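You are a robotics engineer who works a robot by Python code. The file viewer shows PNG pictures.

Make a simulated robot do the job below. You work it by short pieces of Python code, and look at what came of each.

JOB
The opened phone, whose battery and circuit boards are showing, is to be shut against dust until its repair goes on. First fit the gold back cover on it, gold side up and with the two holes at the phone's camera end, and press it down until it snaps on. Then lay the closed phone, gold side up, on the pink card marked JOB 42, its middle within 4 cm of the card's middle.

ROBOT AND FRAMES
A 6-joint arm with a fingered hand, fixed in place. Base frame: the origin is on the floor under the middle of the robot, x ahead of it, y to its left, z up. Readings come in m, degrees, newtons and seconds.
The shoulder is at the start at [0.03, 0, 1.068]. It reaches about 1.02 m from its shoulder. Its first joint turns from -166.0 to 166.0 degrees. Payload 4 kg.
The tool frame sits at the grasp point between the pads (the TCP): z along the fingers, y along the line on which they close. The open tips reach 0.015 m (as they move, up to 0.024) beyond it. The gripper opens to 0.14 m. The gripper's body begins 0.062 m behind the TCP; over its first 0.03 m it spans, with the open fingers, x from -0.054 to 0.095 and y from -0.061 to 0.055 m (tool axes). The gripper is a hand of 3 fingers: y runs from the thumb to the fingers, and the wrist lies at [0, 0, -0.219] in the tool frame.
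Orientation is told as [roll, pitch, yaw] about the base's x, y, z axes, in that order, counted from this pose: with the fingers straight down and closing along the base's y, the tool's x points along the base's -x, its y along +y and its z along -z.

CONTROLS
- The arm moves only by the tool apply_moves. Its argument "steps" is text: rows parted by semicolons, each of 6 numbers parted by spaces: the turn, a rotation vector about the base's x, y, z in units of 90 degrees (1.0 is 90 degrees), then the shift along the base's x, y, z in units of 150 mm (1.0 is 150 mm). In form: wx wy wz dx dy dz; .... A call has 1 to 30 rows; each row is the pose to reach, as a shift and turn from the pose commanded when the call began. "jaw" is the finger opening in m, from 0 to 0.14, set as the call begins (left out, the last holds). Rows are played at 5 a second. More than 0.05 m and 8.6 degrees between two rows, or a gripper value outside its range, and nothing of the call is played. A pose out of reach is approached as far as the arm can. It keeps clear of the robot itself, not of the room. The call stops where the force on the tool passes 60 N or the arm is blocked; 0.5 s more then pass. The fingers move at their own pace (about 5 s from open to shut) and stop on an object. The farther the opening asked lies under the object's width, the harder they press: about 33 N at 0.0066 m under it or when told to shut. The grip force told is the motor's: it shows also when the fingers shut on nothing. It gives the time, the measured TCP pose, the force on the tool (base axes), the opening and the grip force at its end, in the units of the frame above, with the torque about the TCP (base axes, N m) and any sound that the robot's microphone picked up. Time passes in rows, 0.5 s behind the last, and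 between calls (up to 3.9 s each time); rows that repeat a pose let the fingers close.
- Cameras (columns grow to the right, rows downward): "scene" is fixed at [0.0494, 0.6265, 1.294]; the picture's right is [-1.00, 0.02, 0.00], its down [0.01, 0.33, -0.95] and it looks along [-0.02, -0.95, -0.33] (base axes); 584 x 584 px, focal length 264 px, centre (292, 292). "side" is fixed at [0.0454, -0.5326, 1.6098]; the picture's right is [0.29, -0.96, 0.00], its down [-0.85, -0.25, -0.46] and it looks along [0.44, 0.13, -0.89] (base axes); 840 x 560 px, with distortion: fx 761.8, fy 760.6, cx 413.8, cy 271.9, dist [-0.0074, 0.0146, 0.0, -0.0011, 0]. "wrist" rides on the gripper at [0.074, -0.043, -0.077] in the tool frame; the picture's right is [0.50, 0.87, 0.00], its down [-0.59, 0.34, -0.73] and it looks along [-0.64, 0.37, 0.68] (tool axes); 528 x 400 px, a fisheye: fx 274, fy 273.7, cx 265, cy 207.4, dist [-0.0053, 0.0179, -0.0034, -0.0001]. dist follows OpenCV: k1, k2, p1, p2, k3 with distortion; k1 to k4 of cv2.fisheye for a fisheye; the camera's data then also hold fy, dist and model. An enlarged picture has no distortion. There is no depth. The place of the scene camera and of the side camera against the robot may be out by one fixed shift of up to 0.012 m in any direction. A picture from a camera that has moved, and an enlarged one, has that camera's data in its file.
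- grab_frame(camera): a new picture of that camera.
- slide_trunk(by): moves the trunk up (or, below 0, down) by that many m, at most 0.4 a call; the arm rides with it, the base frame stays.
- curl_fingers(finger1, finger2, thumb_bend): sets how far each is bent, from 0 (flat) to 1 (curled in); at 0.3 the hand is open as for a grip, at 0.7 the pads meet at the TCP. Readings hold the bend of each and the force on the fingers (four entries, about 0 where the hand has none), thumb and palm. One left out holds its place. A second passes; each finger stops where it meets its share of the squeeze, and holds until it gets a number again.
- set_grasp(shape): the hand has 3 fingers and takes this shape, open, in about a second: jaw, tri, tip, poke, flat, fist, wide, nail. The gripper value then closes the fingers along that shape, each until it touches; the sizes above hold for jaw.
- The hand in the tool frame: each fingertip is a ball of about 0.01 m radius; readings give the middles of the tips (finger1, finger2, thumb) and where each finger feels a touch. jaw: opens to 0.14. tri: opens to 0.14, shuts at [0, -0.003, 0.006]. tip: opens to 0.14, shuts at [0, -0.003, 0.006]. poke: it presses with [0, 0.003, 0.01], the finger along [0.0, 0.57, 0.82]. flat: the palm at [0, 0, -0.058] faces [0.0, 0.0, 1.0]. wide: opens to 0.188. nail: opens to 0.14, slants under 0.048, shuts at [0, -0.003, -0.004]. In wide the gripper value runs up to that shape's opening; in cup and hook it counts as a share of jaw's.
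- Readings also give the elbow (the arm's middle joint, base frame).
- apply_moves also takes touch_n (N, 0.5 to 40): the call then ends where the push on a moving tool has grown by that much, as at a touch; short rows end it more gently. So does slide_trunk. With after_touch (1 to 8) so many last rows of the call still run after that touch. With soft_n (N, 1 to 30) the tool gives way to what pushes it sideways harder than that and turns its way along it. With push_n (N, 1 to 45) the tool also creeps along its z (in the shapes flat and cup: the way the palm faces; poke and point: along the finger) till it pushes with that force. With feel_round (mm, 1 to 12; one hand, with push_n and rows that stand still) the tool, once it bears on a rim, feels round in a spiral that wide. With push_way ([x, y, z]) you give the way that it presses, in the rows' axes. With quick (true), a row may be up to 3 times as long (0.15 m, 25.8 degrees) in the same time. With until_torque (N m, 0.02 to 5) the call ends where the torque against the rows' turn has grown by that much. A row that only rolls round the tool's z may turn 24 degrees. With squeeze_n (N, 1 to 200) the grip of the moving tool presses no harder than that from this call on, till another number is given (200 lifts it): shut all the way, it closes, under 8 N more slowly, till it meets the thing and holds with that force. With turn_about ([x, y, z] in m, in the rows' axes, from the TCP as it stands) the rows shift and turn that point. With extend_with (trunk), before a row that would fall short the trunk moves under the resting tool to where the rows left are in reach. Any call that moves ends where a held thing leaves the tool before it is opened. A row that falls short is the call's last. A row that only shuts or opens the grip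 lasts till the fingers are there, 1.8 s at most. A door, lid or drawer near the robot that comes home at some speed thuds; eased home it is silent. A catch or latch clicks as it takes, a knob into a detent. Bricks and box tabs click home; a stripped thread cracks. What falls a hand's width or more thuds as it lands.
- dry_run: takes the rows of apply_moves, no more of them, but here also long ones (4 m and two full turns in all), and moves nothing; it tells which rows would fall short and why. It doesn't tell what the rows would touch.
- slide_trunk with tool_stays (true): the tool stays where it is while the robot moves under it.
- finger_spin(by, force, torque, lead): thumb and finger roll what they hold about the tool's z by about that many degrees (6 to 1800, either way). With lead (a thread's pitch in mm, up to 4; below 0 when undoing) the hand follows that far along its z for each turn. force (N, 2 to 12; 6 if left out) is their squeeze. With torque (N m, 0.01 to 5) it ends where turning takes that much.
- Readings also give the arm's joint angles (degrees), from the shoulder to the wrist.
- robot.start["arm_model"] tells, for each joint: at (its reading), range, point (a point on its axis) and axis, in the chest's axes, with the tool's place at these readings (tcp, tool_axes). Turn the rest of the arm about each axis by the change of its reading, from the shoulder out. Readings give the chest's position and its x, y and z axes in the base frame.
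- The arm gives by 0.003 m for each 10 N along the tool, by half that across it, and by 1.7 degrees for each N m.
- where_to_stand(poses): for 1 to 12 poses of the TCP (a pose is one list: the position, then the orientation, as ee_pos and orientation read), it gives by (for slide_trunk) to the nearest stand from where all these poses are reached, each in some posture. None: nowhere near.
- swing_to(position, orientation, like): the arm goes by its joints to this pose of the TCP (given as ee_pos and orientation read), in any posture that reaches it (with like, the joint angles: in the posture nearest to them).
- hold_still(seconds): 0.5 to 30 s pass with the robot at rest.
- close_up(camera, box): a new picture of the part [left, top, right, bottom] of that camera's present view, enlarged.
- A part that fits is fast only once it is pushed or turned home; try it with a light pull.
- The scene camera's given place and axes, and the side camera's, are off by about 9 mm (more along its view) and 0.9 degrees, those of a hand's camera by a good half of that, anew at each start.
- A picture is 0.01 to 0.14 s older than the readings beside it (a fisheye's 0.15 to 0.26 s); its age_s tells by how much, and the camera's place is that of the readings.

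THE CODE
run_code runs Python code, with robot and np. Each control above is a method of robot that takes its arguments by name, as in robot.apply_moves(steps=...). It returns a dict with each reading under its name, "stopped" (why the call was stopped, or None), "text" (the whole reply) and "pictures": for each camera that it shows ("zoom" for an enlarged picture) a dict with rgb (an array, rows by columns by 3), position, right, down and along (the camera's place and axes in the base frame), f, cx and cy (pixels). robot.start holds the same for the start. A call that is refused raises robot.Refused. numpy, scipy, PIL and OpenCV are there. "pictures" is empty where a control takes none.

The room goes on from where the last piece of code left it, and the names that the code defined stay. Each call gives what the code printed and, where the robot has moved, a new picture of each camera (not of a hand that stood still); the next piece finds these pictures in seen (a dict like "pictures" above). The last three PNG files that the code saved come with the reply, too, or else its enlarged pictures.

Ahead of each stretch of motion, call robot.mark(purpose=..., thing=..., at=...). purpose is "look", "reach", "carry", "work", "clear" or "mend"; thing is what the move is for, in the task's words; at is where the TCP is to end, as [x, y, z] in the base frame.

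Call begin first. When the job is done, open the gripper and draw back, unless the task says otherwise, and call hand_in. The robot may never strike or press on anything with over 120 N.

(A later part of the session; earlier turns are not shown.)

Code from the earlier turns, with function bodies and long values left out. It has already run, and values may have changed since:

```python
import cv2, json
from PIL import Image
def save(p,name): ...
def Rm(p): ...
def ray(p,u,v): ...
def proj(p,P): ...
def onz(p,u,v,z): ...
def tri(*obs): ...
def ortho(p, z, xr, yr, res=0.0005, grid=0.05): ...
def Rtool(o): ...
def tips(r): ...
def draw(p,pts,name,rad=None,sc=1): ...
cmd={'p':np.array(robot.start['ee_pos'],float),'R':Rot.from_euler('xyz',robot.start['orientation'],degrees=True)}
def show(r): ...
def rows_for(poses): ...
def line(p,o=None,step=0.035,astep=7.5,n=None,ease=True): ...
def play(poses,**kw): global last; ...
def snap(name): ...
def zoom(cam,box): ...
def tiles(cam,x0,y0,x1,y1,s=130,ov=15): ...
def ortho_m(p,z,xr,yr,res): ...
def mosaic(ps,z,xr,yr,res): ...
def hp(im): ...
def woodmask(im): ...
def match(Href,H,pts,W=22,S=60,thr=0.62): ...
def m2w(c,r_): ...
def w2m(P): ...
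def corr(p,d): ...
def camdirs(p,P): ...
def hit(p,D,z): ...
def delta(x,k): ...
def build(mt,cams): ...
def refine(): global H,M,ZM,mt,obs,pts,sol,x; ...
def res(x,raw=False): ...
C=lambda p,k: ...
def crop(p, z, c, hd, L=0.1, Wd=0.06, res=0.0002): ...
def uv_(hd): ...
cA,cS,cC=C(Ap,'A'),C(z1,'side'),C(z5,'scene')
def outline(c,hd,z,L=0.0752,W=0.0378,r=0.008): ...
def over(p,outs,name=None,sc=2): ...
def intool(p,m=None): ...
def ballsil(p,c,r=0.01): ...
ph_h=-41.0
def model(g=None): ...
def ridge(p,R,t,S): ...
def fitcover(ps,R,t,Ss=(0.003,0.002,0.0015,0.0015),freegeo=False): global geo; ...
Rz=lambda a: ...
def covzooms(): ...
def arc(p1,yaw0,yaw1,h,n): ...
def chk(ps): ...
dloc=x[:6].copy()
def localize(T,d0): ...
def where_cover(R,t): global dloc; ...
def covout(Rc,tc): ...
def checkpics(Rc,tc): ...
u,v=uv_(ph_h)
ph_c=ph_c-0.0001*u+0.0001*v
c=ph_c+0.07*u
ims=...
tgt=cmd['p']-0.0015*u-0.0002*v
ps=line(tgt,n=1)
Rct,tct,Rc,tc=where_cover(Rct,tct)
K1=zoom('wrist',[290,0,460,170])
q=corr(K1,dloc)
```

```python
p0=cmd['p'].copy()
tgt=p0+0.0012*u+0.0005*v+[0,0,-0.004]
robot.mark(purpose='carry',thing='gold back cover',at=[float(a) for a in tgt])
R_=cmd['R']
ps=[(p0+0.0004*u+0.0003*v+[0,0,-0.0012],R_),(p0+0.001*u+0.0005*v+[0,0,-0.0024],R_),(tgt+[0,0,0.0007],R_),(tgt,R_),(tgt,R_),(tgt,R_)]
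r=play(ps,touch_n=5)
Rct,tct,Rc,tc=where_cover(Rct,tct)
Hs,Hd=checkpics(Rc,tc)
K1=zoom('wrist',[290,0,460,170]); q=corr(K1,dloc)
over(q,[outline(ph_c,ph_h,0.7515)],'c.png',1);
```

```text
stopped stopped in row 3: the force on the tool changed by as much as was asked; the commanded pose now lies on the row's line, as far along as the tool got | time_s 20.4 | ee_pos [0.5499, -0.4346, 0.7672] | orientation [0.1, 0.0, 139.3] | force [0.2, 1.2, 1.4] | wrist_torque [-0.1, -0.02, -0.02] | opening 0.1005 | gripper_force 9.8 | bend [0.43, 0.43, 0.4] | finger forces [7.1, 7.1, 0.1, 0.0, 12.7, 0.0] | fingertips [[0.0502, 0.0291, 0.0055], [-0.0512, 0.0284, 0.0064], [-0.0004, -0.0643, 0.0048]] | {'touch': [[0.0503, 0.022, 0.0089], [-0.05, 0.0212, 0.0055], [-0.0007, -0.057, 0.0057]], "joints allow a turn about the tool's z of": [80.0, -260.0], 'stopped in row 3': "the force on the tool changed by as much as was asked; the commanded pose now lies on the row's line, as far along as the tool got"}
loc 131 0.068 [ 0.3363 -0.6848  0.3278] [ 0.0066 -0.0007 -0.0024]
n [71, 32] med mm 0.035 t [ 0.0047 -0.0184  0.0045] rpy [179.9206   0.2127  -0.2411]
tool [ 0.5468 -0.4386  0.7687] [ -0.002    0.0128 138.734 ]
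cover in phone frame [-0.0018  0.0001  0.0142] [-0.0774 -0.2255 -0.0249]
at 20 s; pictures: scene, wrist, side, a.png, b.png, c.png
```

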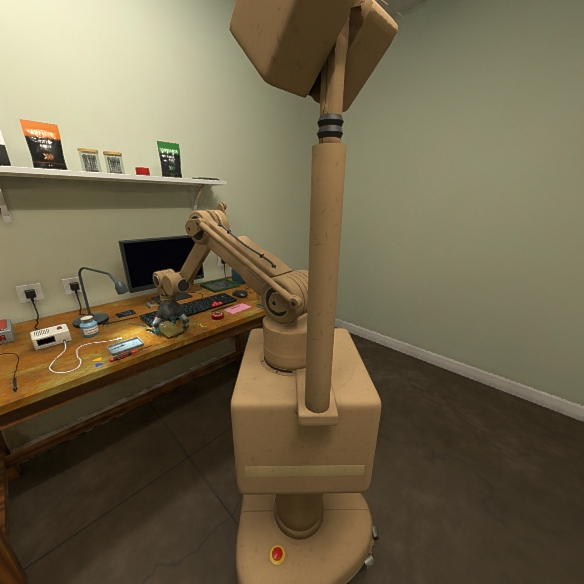

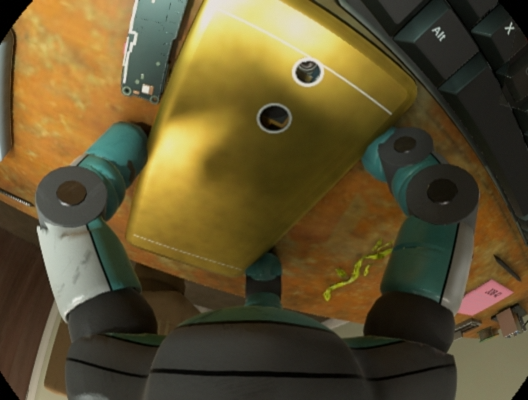

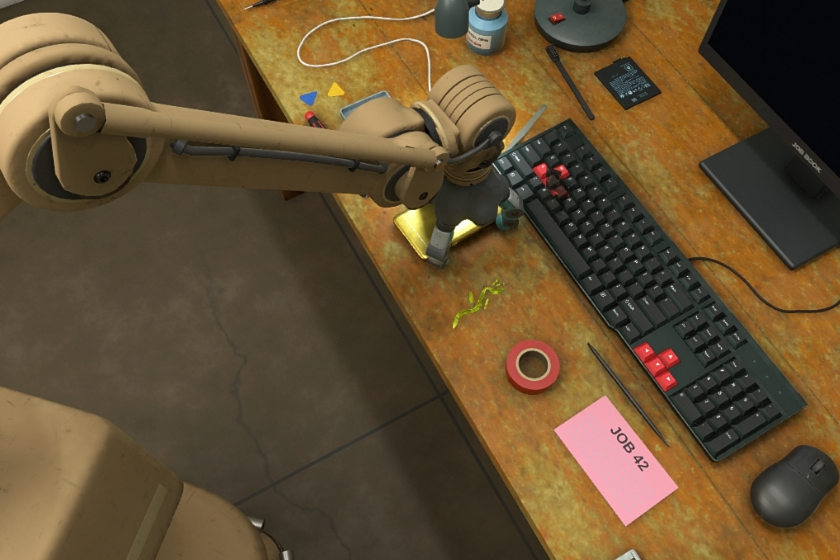

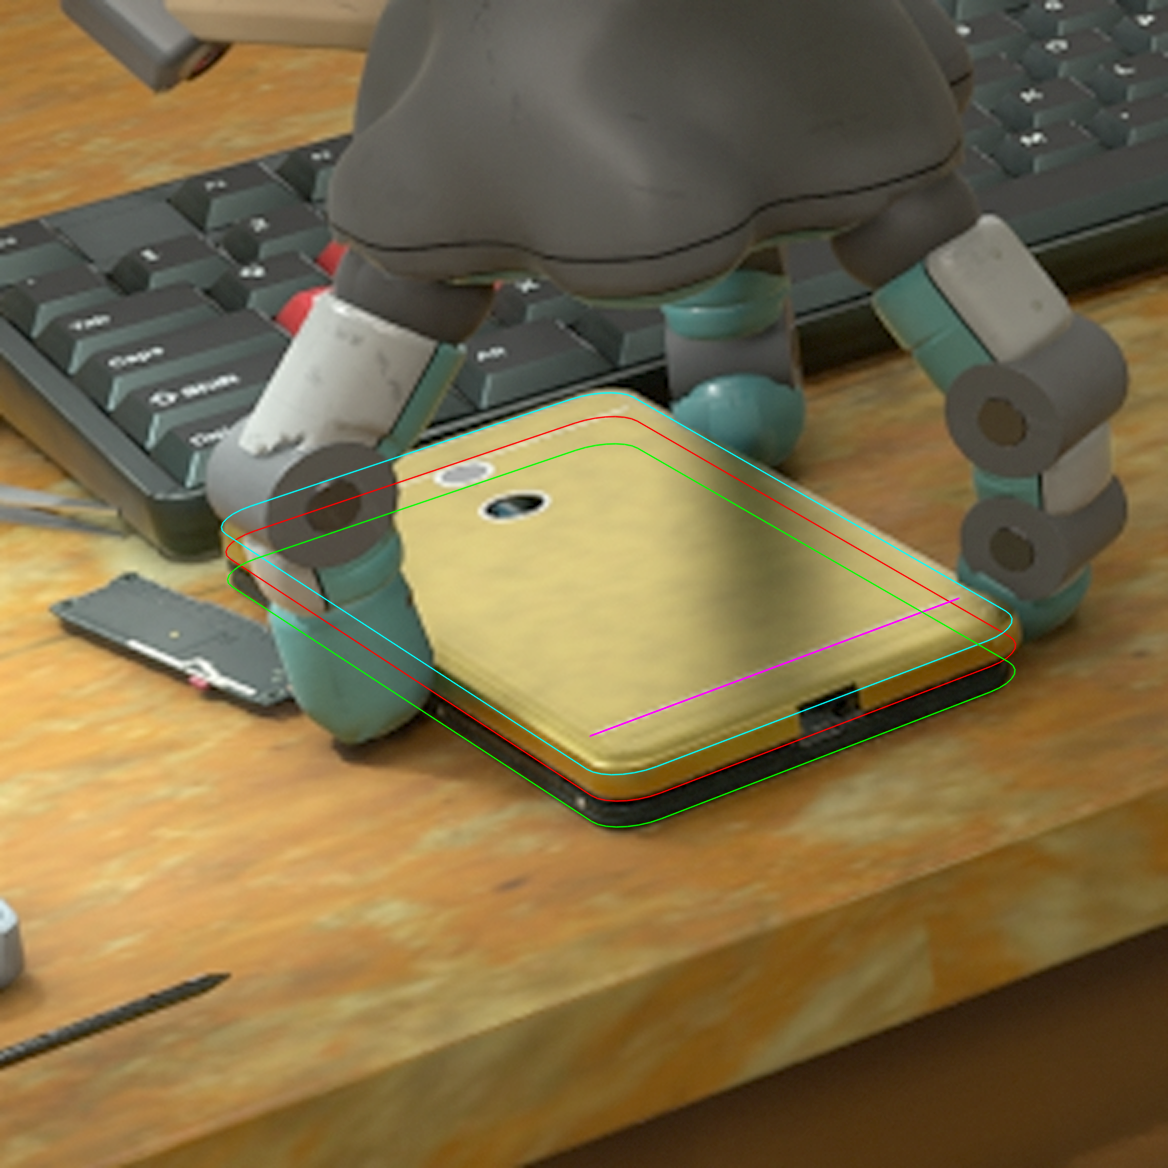

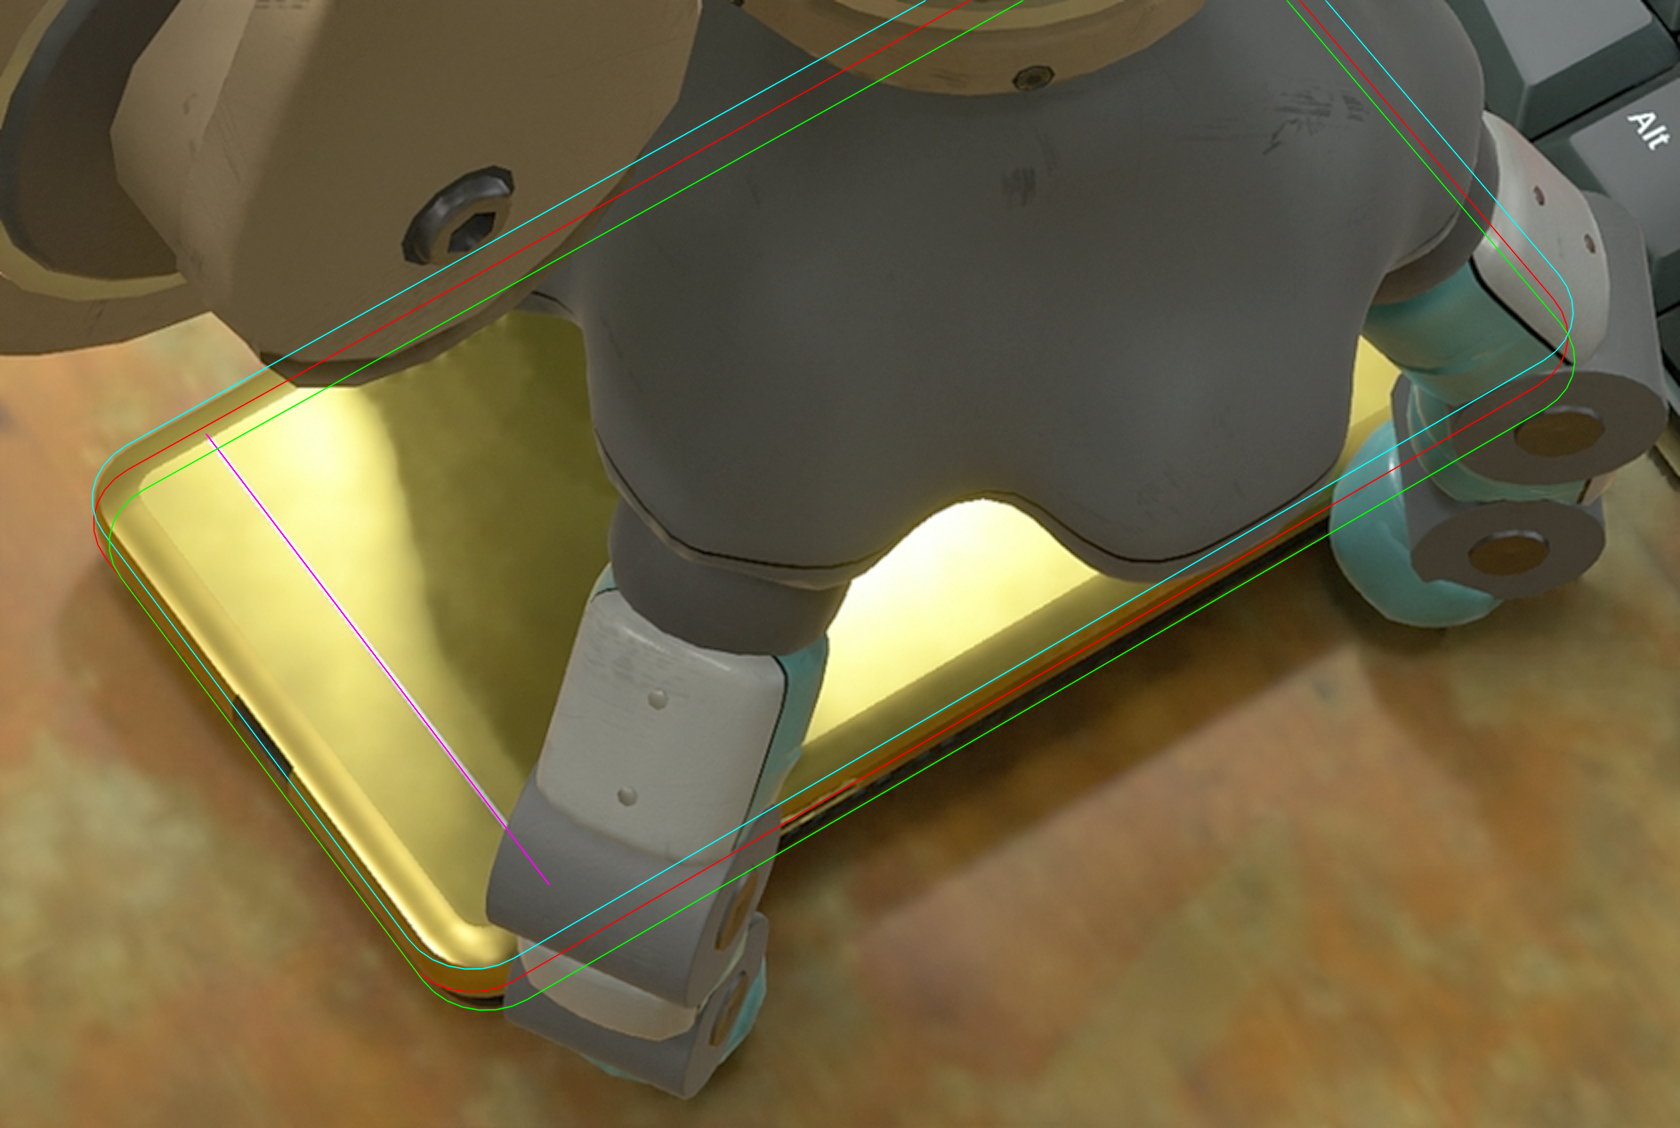

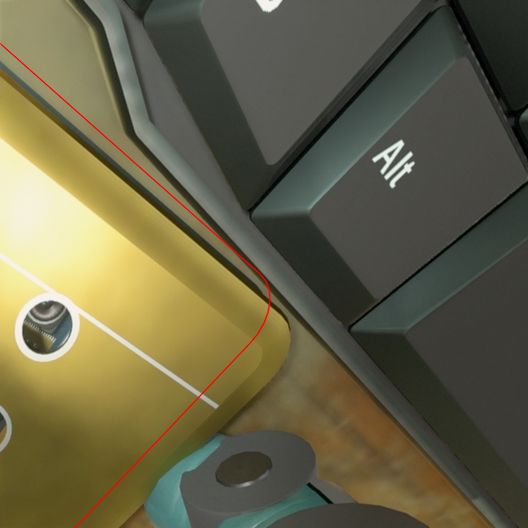

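```python
r=robot.hold_still(seconds=0.5); last=r; show(r)
Rct,tct,Rc,tc=where_cover(Rct,tct)
Rw=Rc@Rct.T; tw=tc-Rw@tct; TP=np.array(r['fingertips'])@Rw.T+tw; print(TP)
def cross(P): return np.array([P,[P[0],P[1],0.75],[P[0]+.003,P[1],0.75],[P[0]-.003,P[1],0.75],[P[0],P[1],0.75]])
Hs=zoom('scene',[152,315,192,345]);q=C(Hs,'scene'); over(q,[np.vstack([ballsil(q,P),cross(P),P]) for P in TP],'a.png')
Hd=zoom('side',[475,195,535,240]);q=C(Hd,'side'); over(q,[np.vstack([ballsil(q,P),cross(P),P]) for P in TP],'b.png',1)
K2=zoom('wrist',[340,100,450,210]); over(K2,[],'c.png',2);
```

```text
stopped None | time_s 20.9 | ee_pos [0.5499, -0.4346, 0.7671] | orientation [0.1, 0.0, 139.3] | force [0.7, 0.0, 1.3] | wrist_torque [-0.08, 0.0, -0.02] | opening 0.1004 | gripper_force 10.1 | bend [0.43, 0.43, 0.4] | finger forces [6.8, 6.9, 0.1, 0.1, 12.4, 0.0] | fingertips [[0.0502, 0.0291, 0.0055], [-0.0491, 0.0288, 0.0057], [-0.0004, -0.0643, 0.0048]] | {'mean force': [-0.24, 0.05, 1.06], 'touch': [[0.0503, 0.0219, 0.0076], [-0.05, 0.0218, 0.0053], [-0.0007, -0.0568, 0.0044]]}
loc 128 0.067 [ 0.3446 -0.6896  0.3102] [ 0.0068 -0.0008 -0.0024]
n [71, 32] med mm 0.032 t [ 0.0047 -0.0185  0.0044] rpy [179.7679   0.0017  -0.247 ]
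tool [ 0.5469 -0.4387  0.7686] [ -0.0551   0.1021 138.7432]
cover in phone frame [-0.0017  0.0001  0.0143] [-0.1774 -0.104  -0.0098]
[[ 0.5654 -0.4937  0.7632]
 [ 0.491  -0.4279  0.7628]
 [ 0.589  -0.3901  0.7639]]
at 21 s; pictures: scene, wrist, side, a.png, b.png, c.png
```

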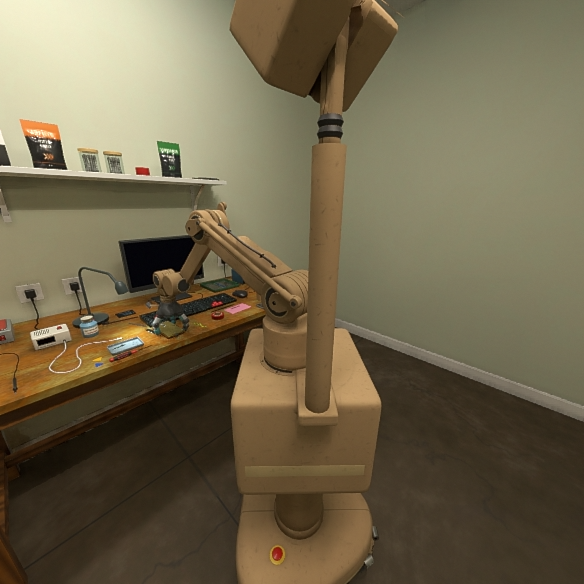

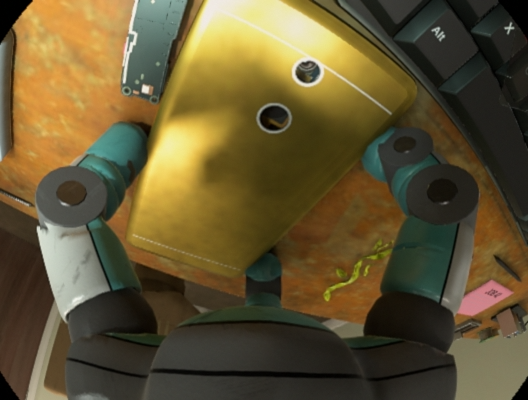

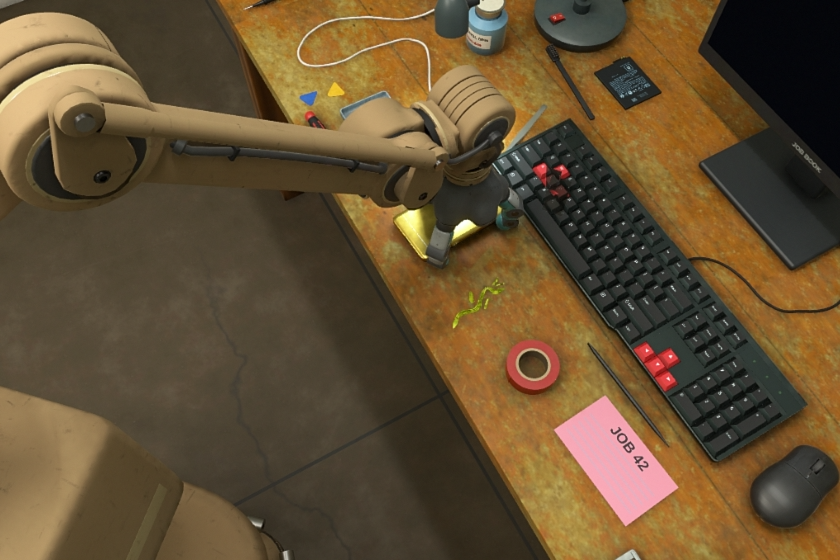

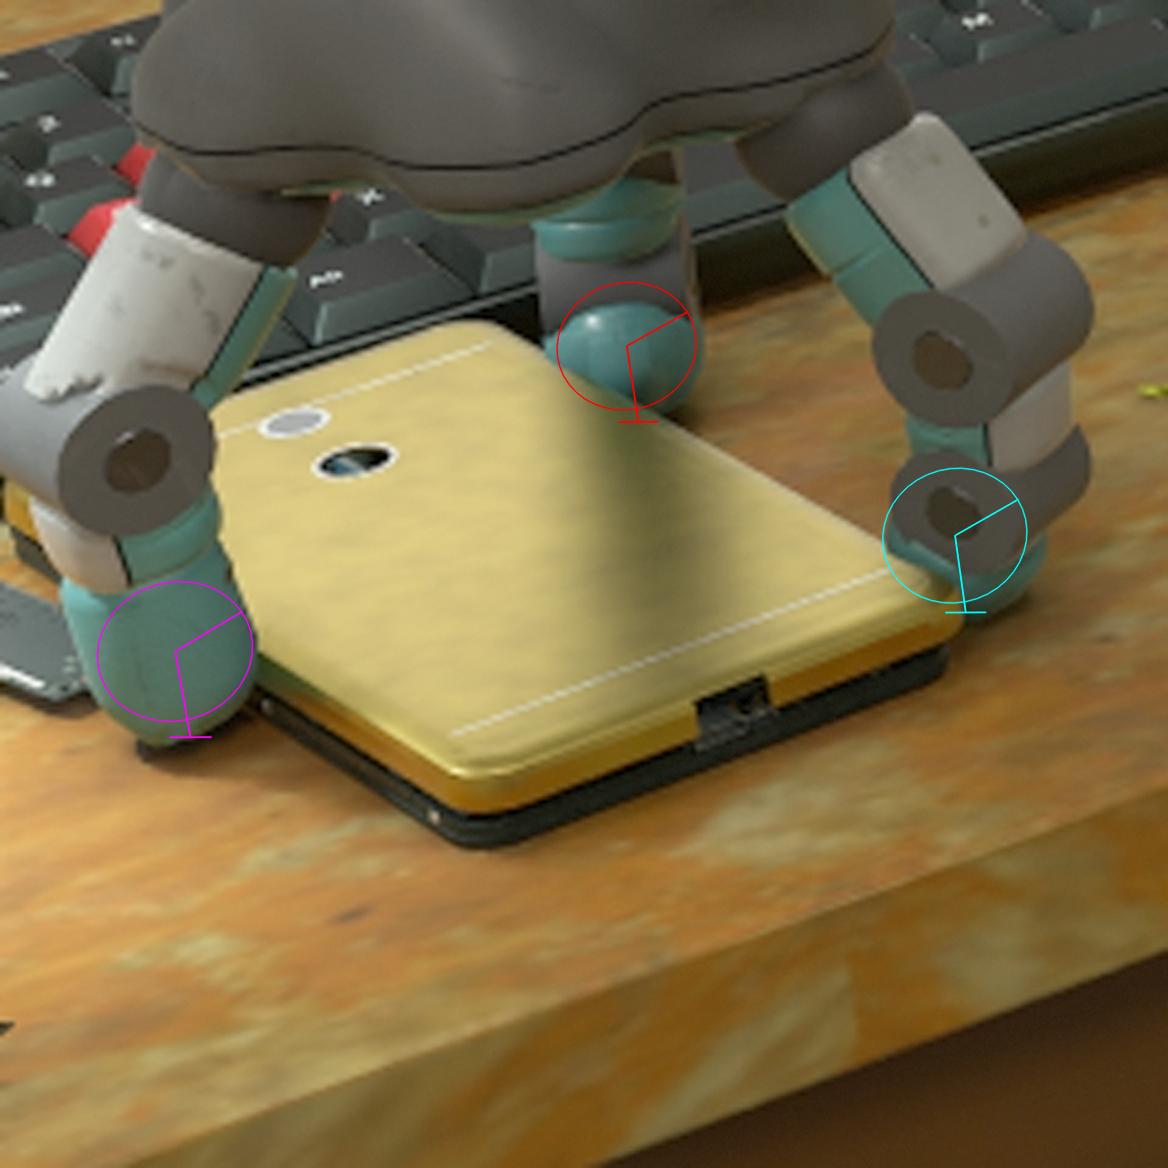

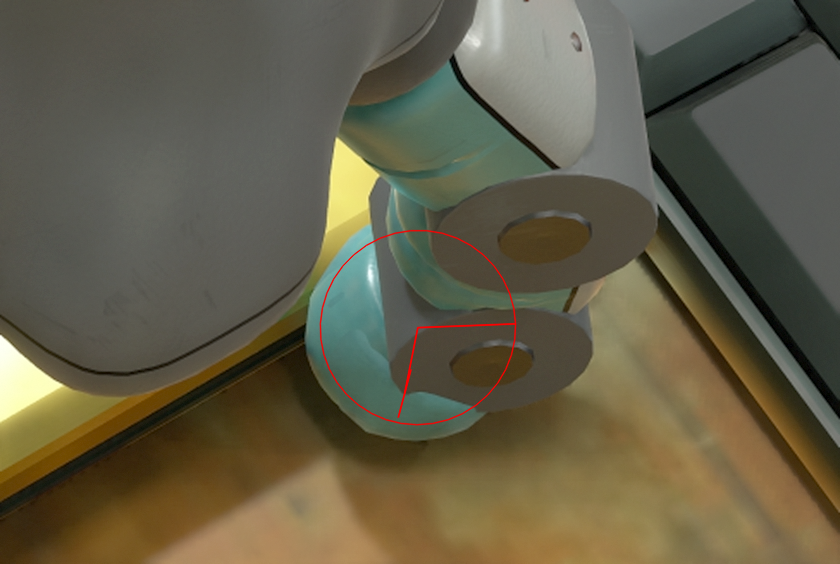

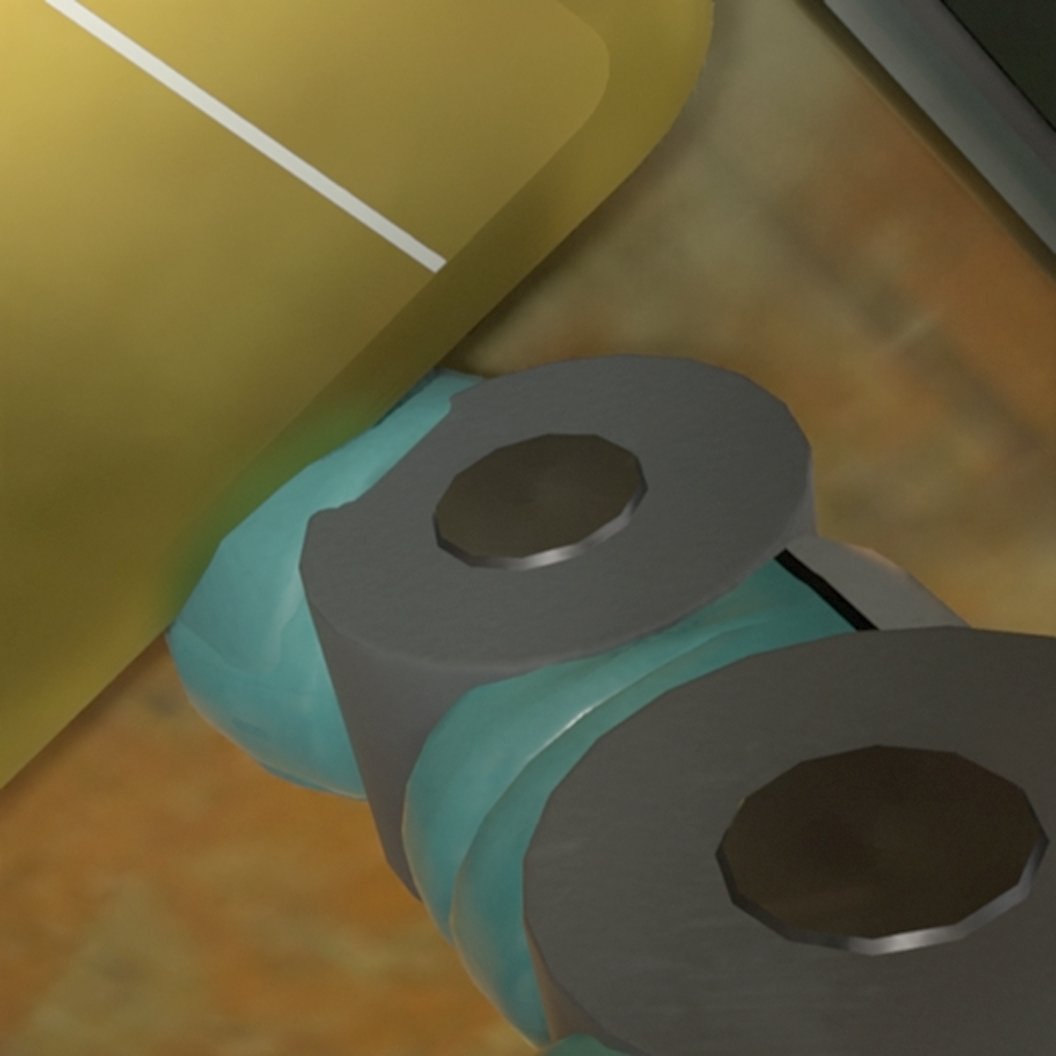

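```python
tgt=cmd['p']+0.0009*u+[0,0,0.0003]
robot.mark(purpose='carry',thing='gold back cover',at=[float(a) for a in tgt])
r=play(line(tgt,n=1)*4)
Rct,tct,Rc,tc=where_cover(Rct,tct)
K1=zoom('wrist',[290,0,460,170]); q=corr(K1,dloc)
over(q,[outline(ph_c,ph_h,0.7515)],'c.png',1);
```

```text
stopped None | time_s 22.2 | ee_pos [0.5501, -0.4347, 0.7676] | orientation [0.0, -0.1, 139.3] | force [-0.6, 0.2, -0.8] | wrist_torque [0.0, 0.01, -0.01] | opening 0.1004 | gripper_force 10.1 | bend [0.43, 0.43, 0.4] | finger forces [5.2, 6.9, 0.0, 0.1, 12.4, 0.1] | fingertips [[0.0502, 0.0291, 0.0055], [-0.0491, 0.0288, 0.0057], [-0.0004, -0.0643, 0.0048]] | {'mean force': [0.09, 0.31, -0.3], 'touch': [[0.0501, 0.0213, 0.0058], [-0.0493, 0.0208, 0.0049], [-0.0004, -0.0576, 0.0051]], "joints allow a turn about the tool's z of": [80.0, -260.0]}
loc 129 0.061 [ 0.3469 -0.6956  0.306 ] [ 0.0067 -0.0008 -0.0025]
n [71, 32] med mm 0.032 t [ 0.0047 -0.0185  0.0044] rpy [179.7705  -0.0065  -0.2461]
tool [ 0.5471 -0.4388  0.7691] [ -0.1247  -0.0276 138.7528]
cover in phone frame [-0.0015  0.0001  0.0147] [-0.1047  0.0336 -0.0011]
at 22 s; pictures: scene, wrist, side, c.png
```

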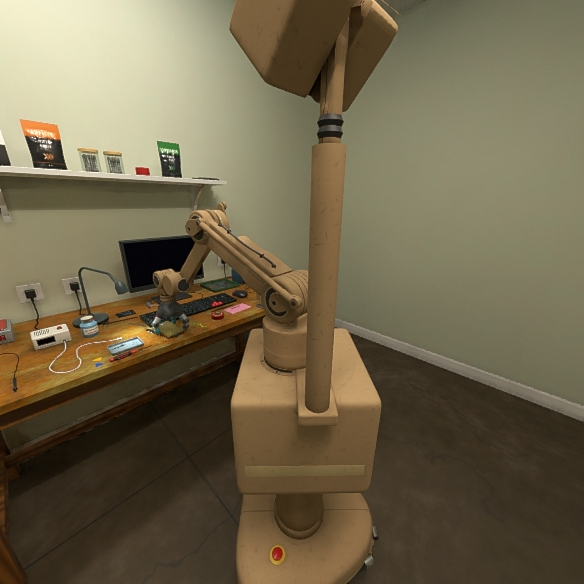

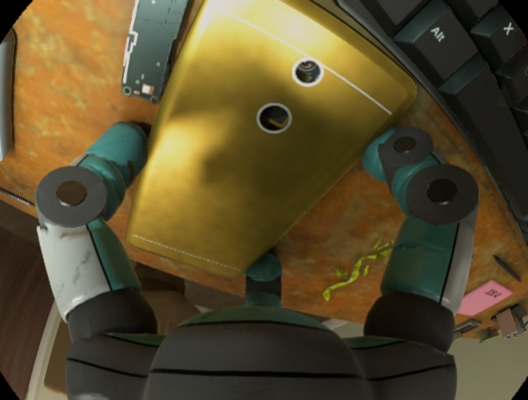

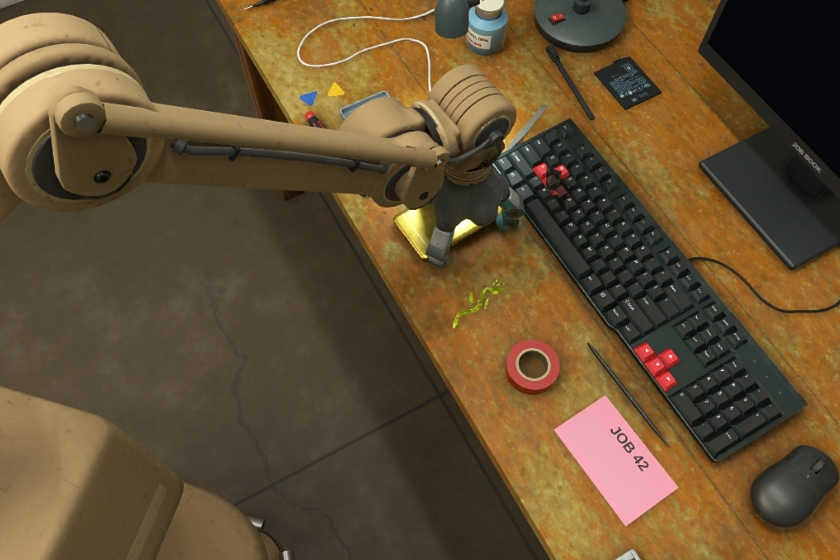

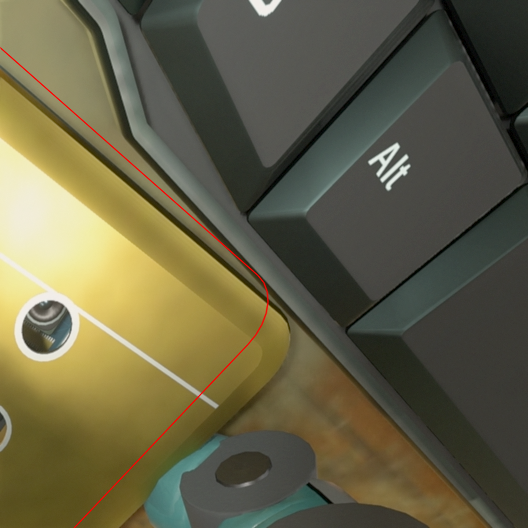

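```python
tgt=cmd['p']+0.0010*u+[0,0,-0.0002]
robot.mark(purpose='carry',thing='gold back cover',at=[float(a) for a in tgt])
r=play(line(tgt,n=1)*3)
Rct,tct,Rc,tc=where_cover(Rct,tct)
K1=zoom('wrist',[290,0,460,170]); q=corr(K1,dloc)
over(q,[outline(ph_c,ph_h,0.7515)],'c.png',1);
```

```text
stopped None | time_s 23.3 | ee_pos [0.5508, -0.4342, 0.7683] | orientation [0.1, 0.0, 139.3] | force [-0.7, 1.8, 1.0] | wrist_torque [-0.06, 0.01, -0.02] | opening 0.1005 | gripper_force 9.8 | bend [0.43, 0.43, 0.4] | finger forces [6.5, 6.5, 0.1, 0.0, 12.5, 0.0] | fingertips [[0.0502, 0.0291, 0.0055], [-0.0491, 0.0288, 0.0057], [-0.0004, -0.0643, 0.0048]] | {'mean force': [-1.57, 1.63, 0.53], 'touch': [[0.0497, 0.0214, 0.007], [-0.05, 0.021, 0.0047], [0.0008, -0.0575, 0.0048]], "joints allow a turn about the tool's z of": [80.0, -260.0]}
loc 133 0.067 [ 0.3275 -0.6307  0.3008] [ 0.0071  0.0008 -0.0024]
n [71, 32] med mm 0.033 t [ 0.0044 -0.0185  0.0044] rpy [179.7313   0.0428  -0.2186]
tool [ 0.5484 -0.4397  0.7687] [ -0.0926   0.0269 138.7416]
cover in phone frame [-0.0001  0.0004  0.0144] [-0.1762 -0.0701 -0.0399]
at 23 s; pictures: scene, wrist, side, c.png
```

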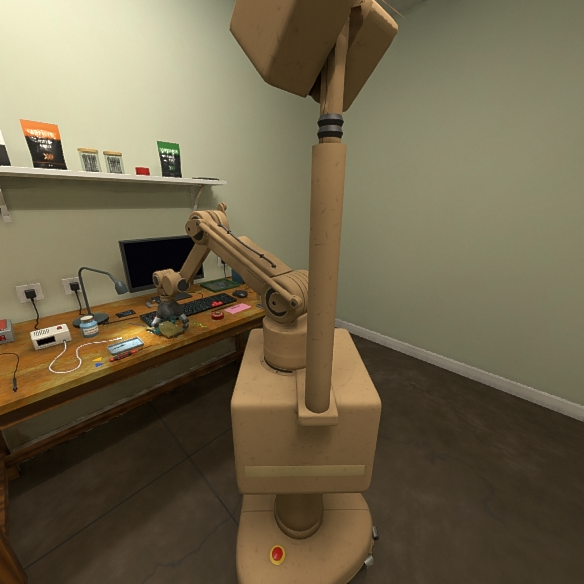

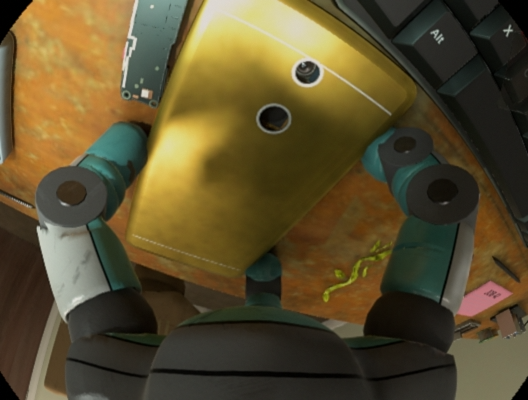

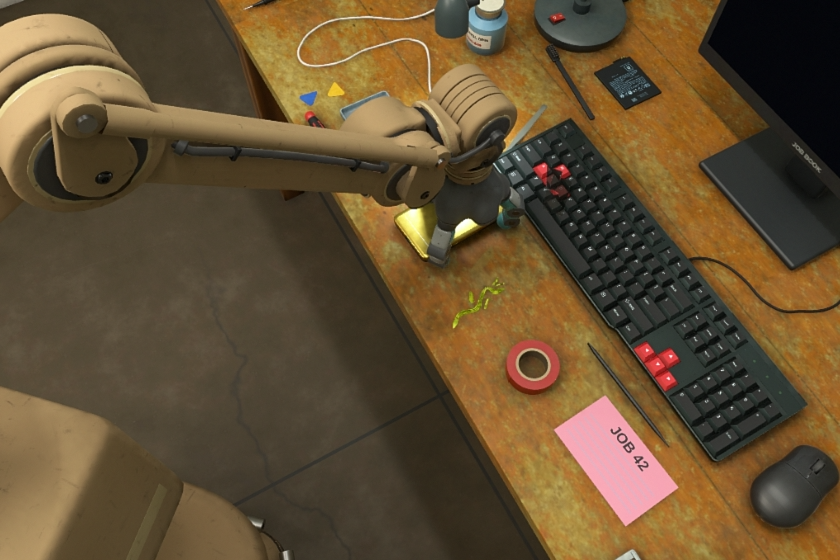

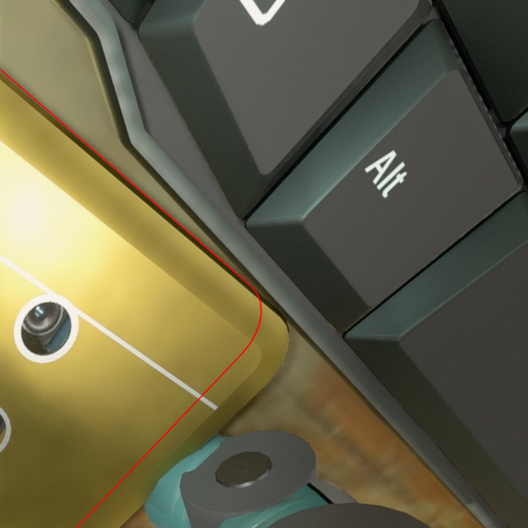

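```python
robot.mark(purpose='clear',thing='gold back cover',at=[float(a) for a in cmd['p']])
r=play(line(cmd['p']+[0,0,0.0003],n=1)*3,jaw=0.117)
print(r['text'])
for dz in (0.0,0.004):
    Z=covzooms(); Rr,tr=fitcover([intool(p) for p in Z],Rct,tct+[0,0,dz],Ss=(0.008,0.005,0.004,0.003,0.002,0.0015))
Rct,tct,Rc,tc=where_cover(Rr,tr)
Hs,Hd=checkpics(Rc,tc)
K1=zoom('wrist',[240,0,460,220]); q=corr(K1,dloc)
over(q,[outline(ph_c,ph_h,0.7515)],'c.png',2);
```

```text
stopped None | time_s 24.8 | ee_pos [0.551, -0.4344, 0.7688] | orientation [0.0, -0.1, 139.3] | force [0.1, -0.3, 0.2] | wrist_torque [-0.05, -0.01, 0.02] | opening 0.1176 | gripper_force 0.1 | bend [0.36, 0.37, 0.37] | finger forces [0.0, 0.0, 0.0, 0.0, 0.0, 0.0] | fingertips [[0.0601, 0.0359, 0.0068], [-0.0588, 0.0346, 0.0061], [0.0002, -0.0689, 0.0051]] | {'mean force': [0.19, 0.01, 0.2], "joints allow a turn about the tool's z of": [80.0, -260.0]}
time_s: 24.8
ee_pos: [0.551, -0.4344, 0.7688]
orientation: [0.0, -0.1, 139.3]
force: [0.1, -0.3, 0.2]
mean force: [0.19, 0.01, 0.2]
wrist_torque: [-0.05, -0.01, 0.02]
opening: 0.1176
gripper_force: 0.1
shape: jaw
bend: [0.36, 0.37, 0.37]
finger forces: [0.0, 0.0, 0.0, 0.0, 0.0, 0.0]
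fingertips: [[0.0601, 0.0359, 0.0068], [-0.0588, 0.0346, 0.0061], [0.0002, -0.0689, 0.0051]]
joint angles: [39.9, 65.9, 0.0, 132.9, 0.0, 90.1, 90.8]
elbow: [0.2833, -0.2133, 1.2153]
joints allow a turn about the tool's z of: [80.0, -260.0]
trunk travel left (down, up): [-0.067, 0.523]
chest position: [0.0009, 0.0009, 1.0696]
chest axes: [[1.0, 0.0, -0.0003], [0.0, 1.0, 0.0001], [0.0003, -0.0001, 1.0]]
n [69, 32] med mm 0.039 t [ 0.004  -0.0193  0.0098] rpy [176.7355   0.7849  -0.2668]
n [70, 32] med mm 0.037 t [ 0.004  -0.0193  0.0098] rpy [176.7248   0.7791  -0.2836]
loc 129 0.083 [ 0.3365 -0.5782  0.1932] [ 0.0073 -0.0003 -0.0023]
n [70, 32] med mm 0.037 t [ 0.004  -0.0193  0.0098] rpy [176.7257   0.7791  -0.2839]
tool [ 0.5486 -0.4399  0.7692] [ -0.1323  -0.0286 138.7632]
cover in phone frame [-0.0003  0.0012  0.0094] [-3.1419 -0.7512  0.0453]
at 25 s; pictures: scene, wrist, side, a.png, b.png, c.png
```

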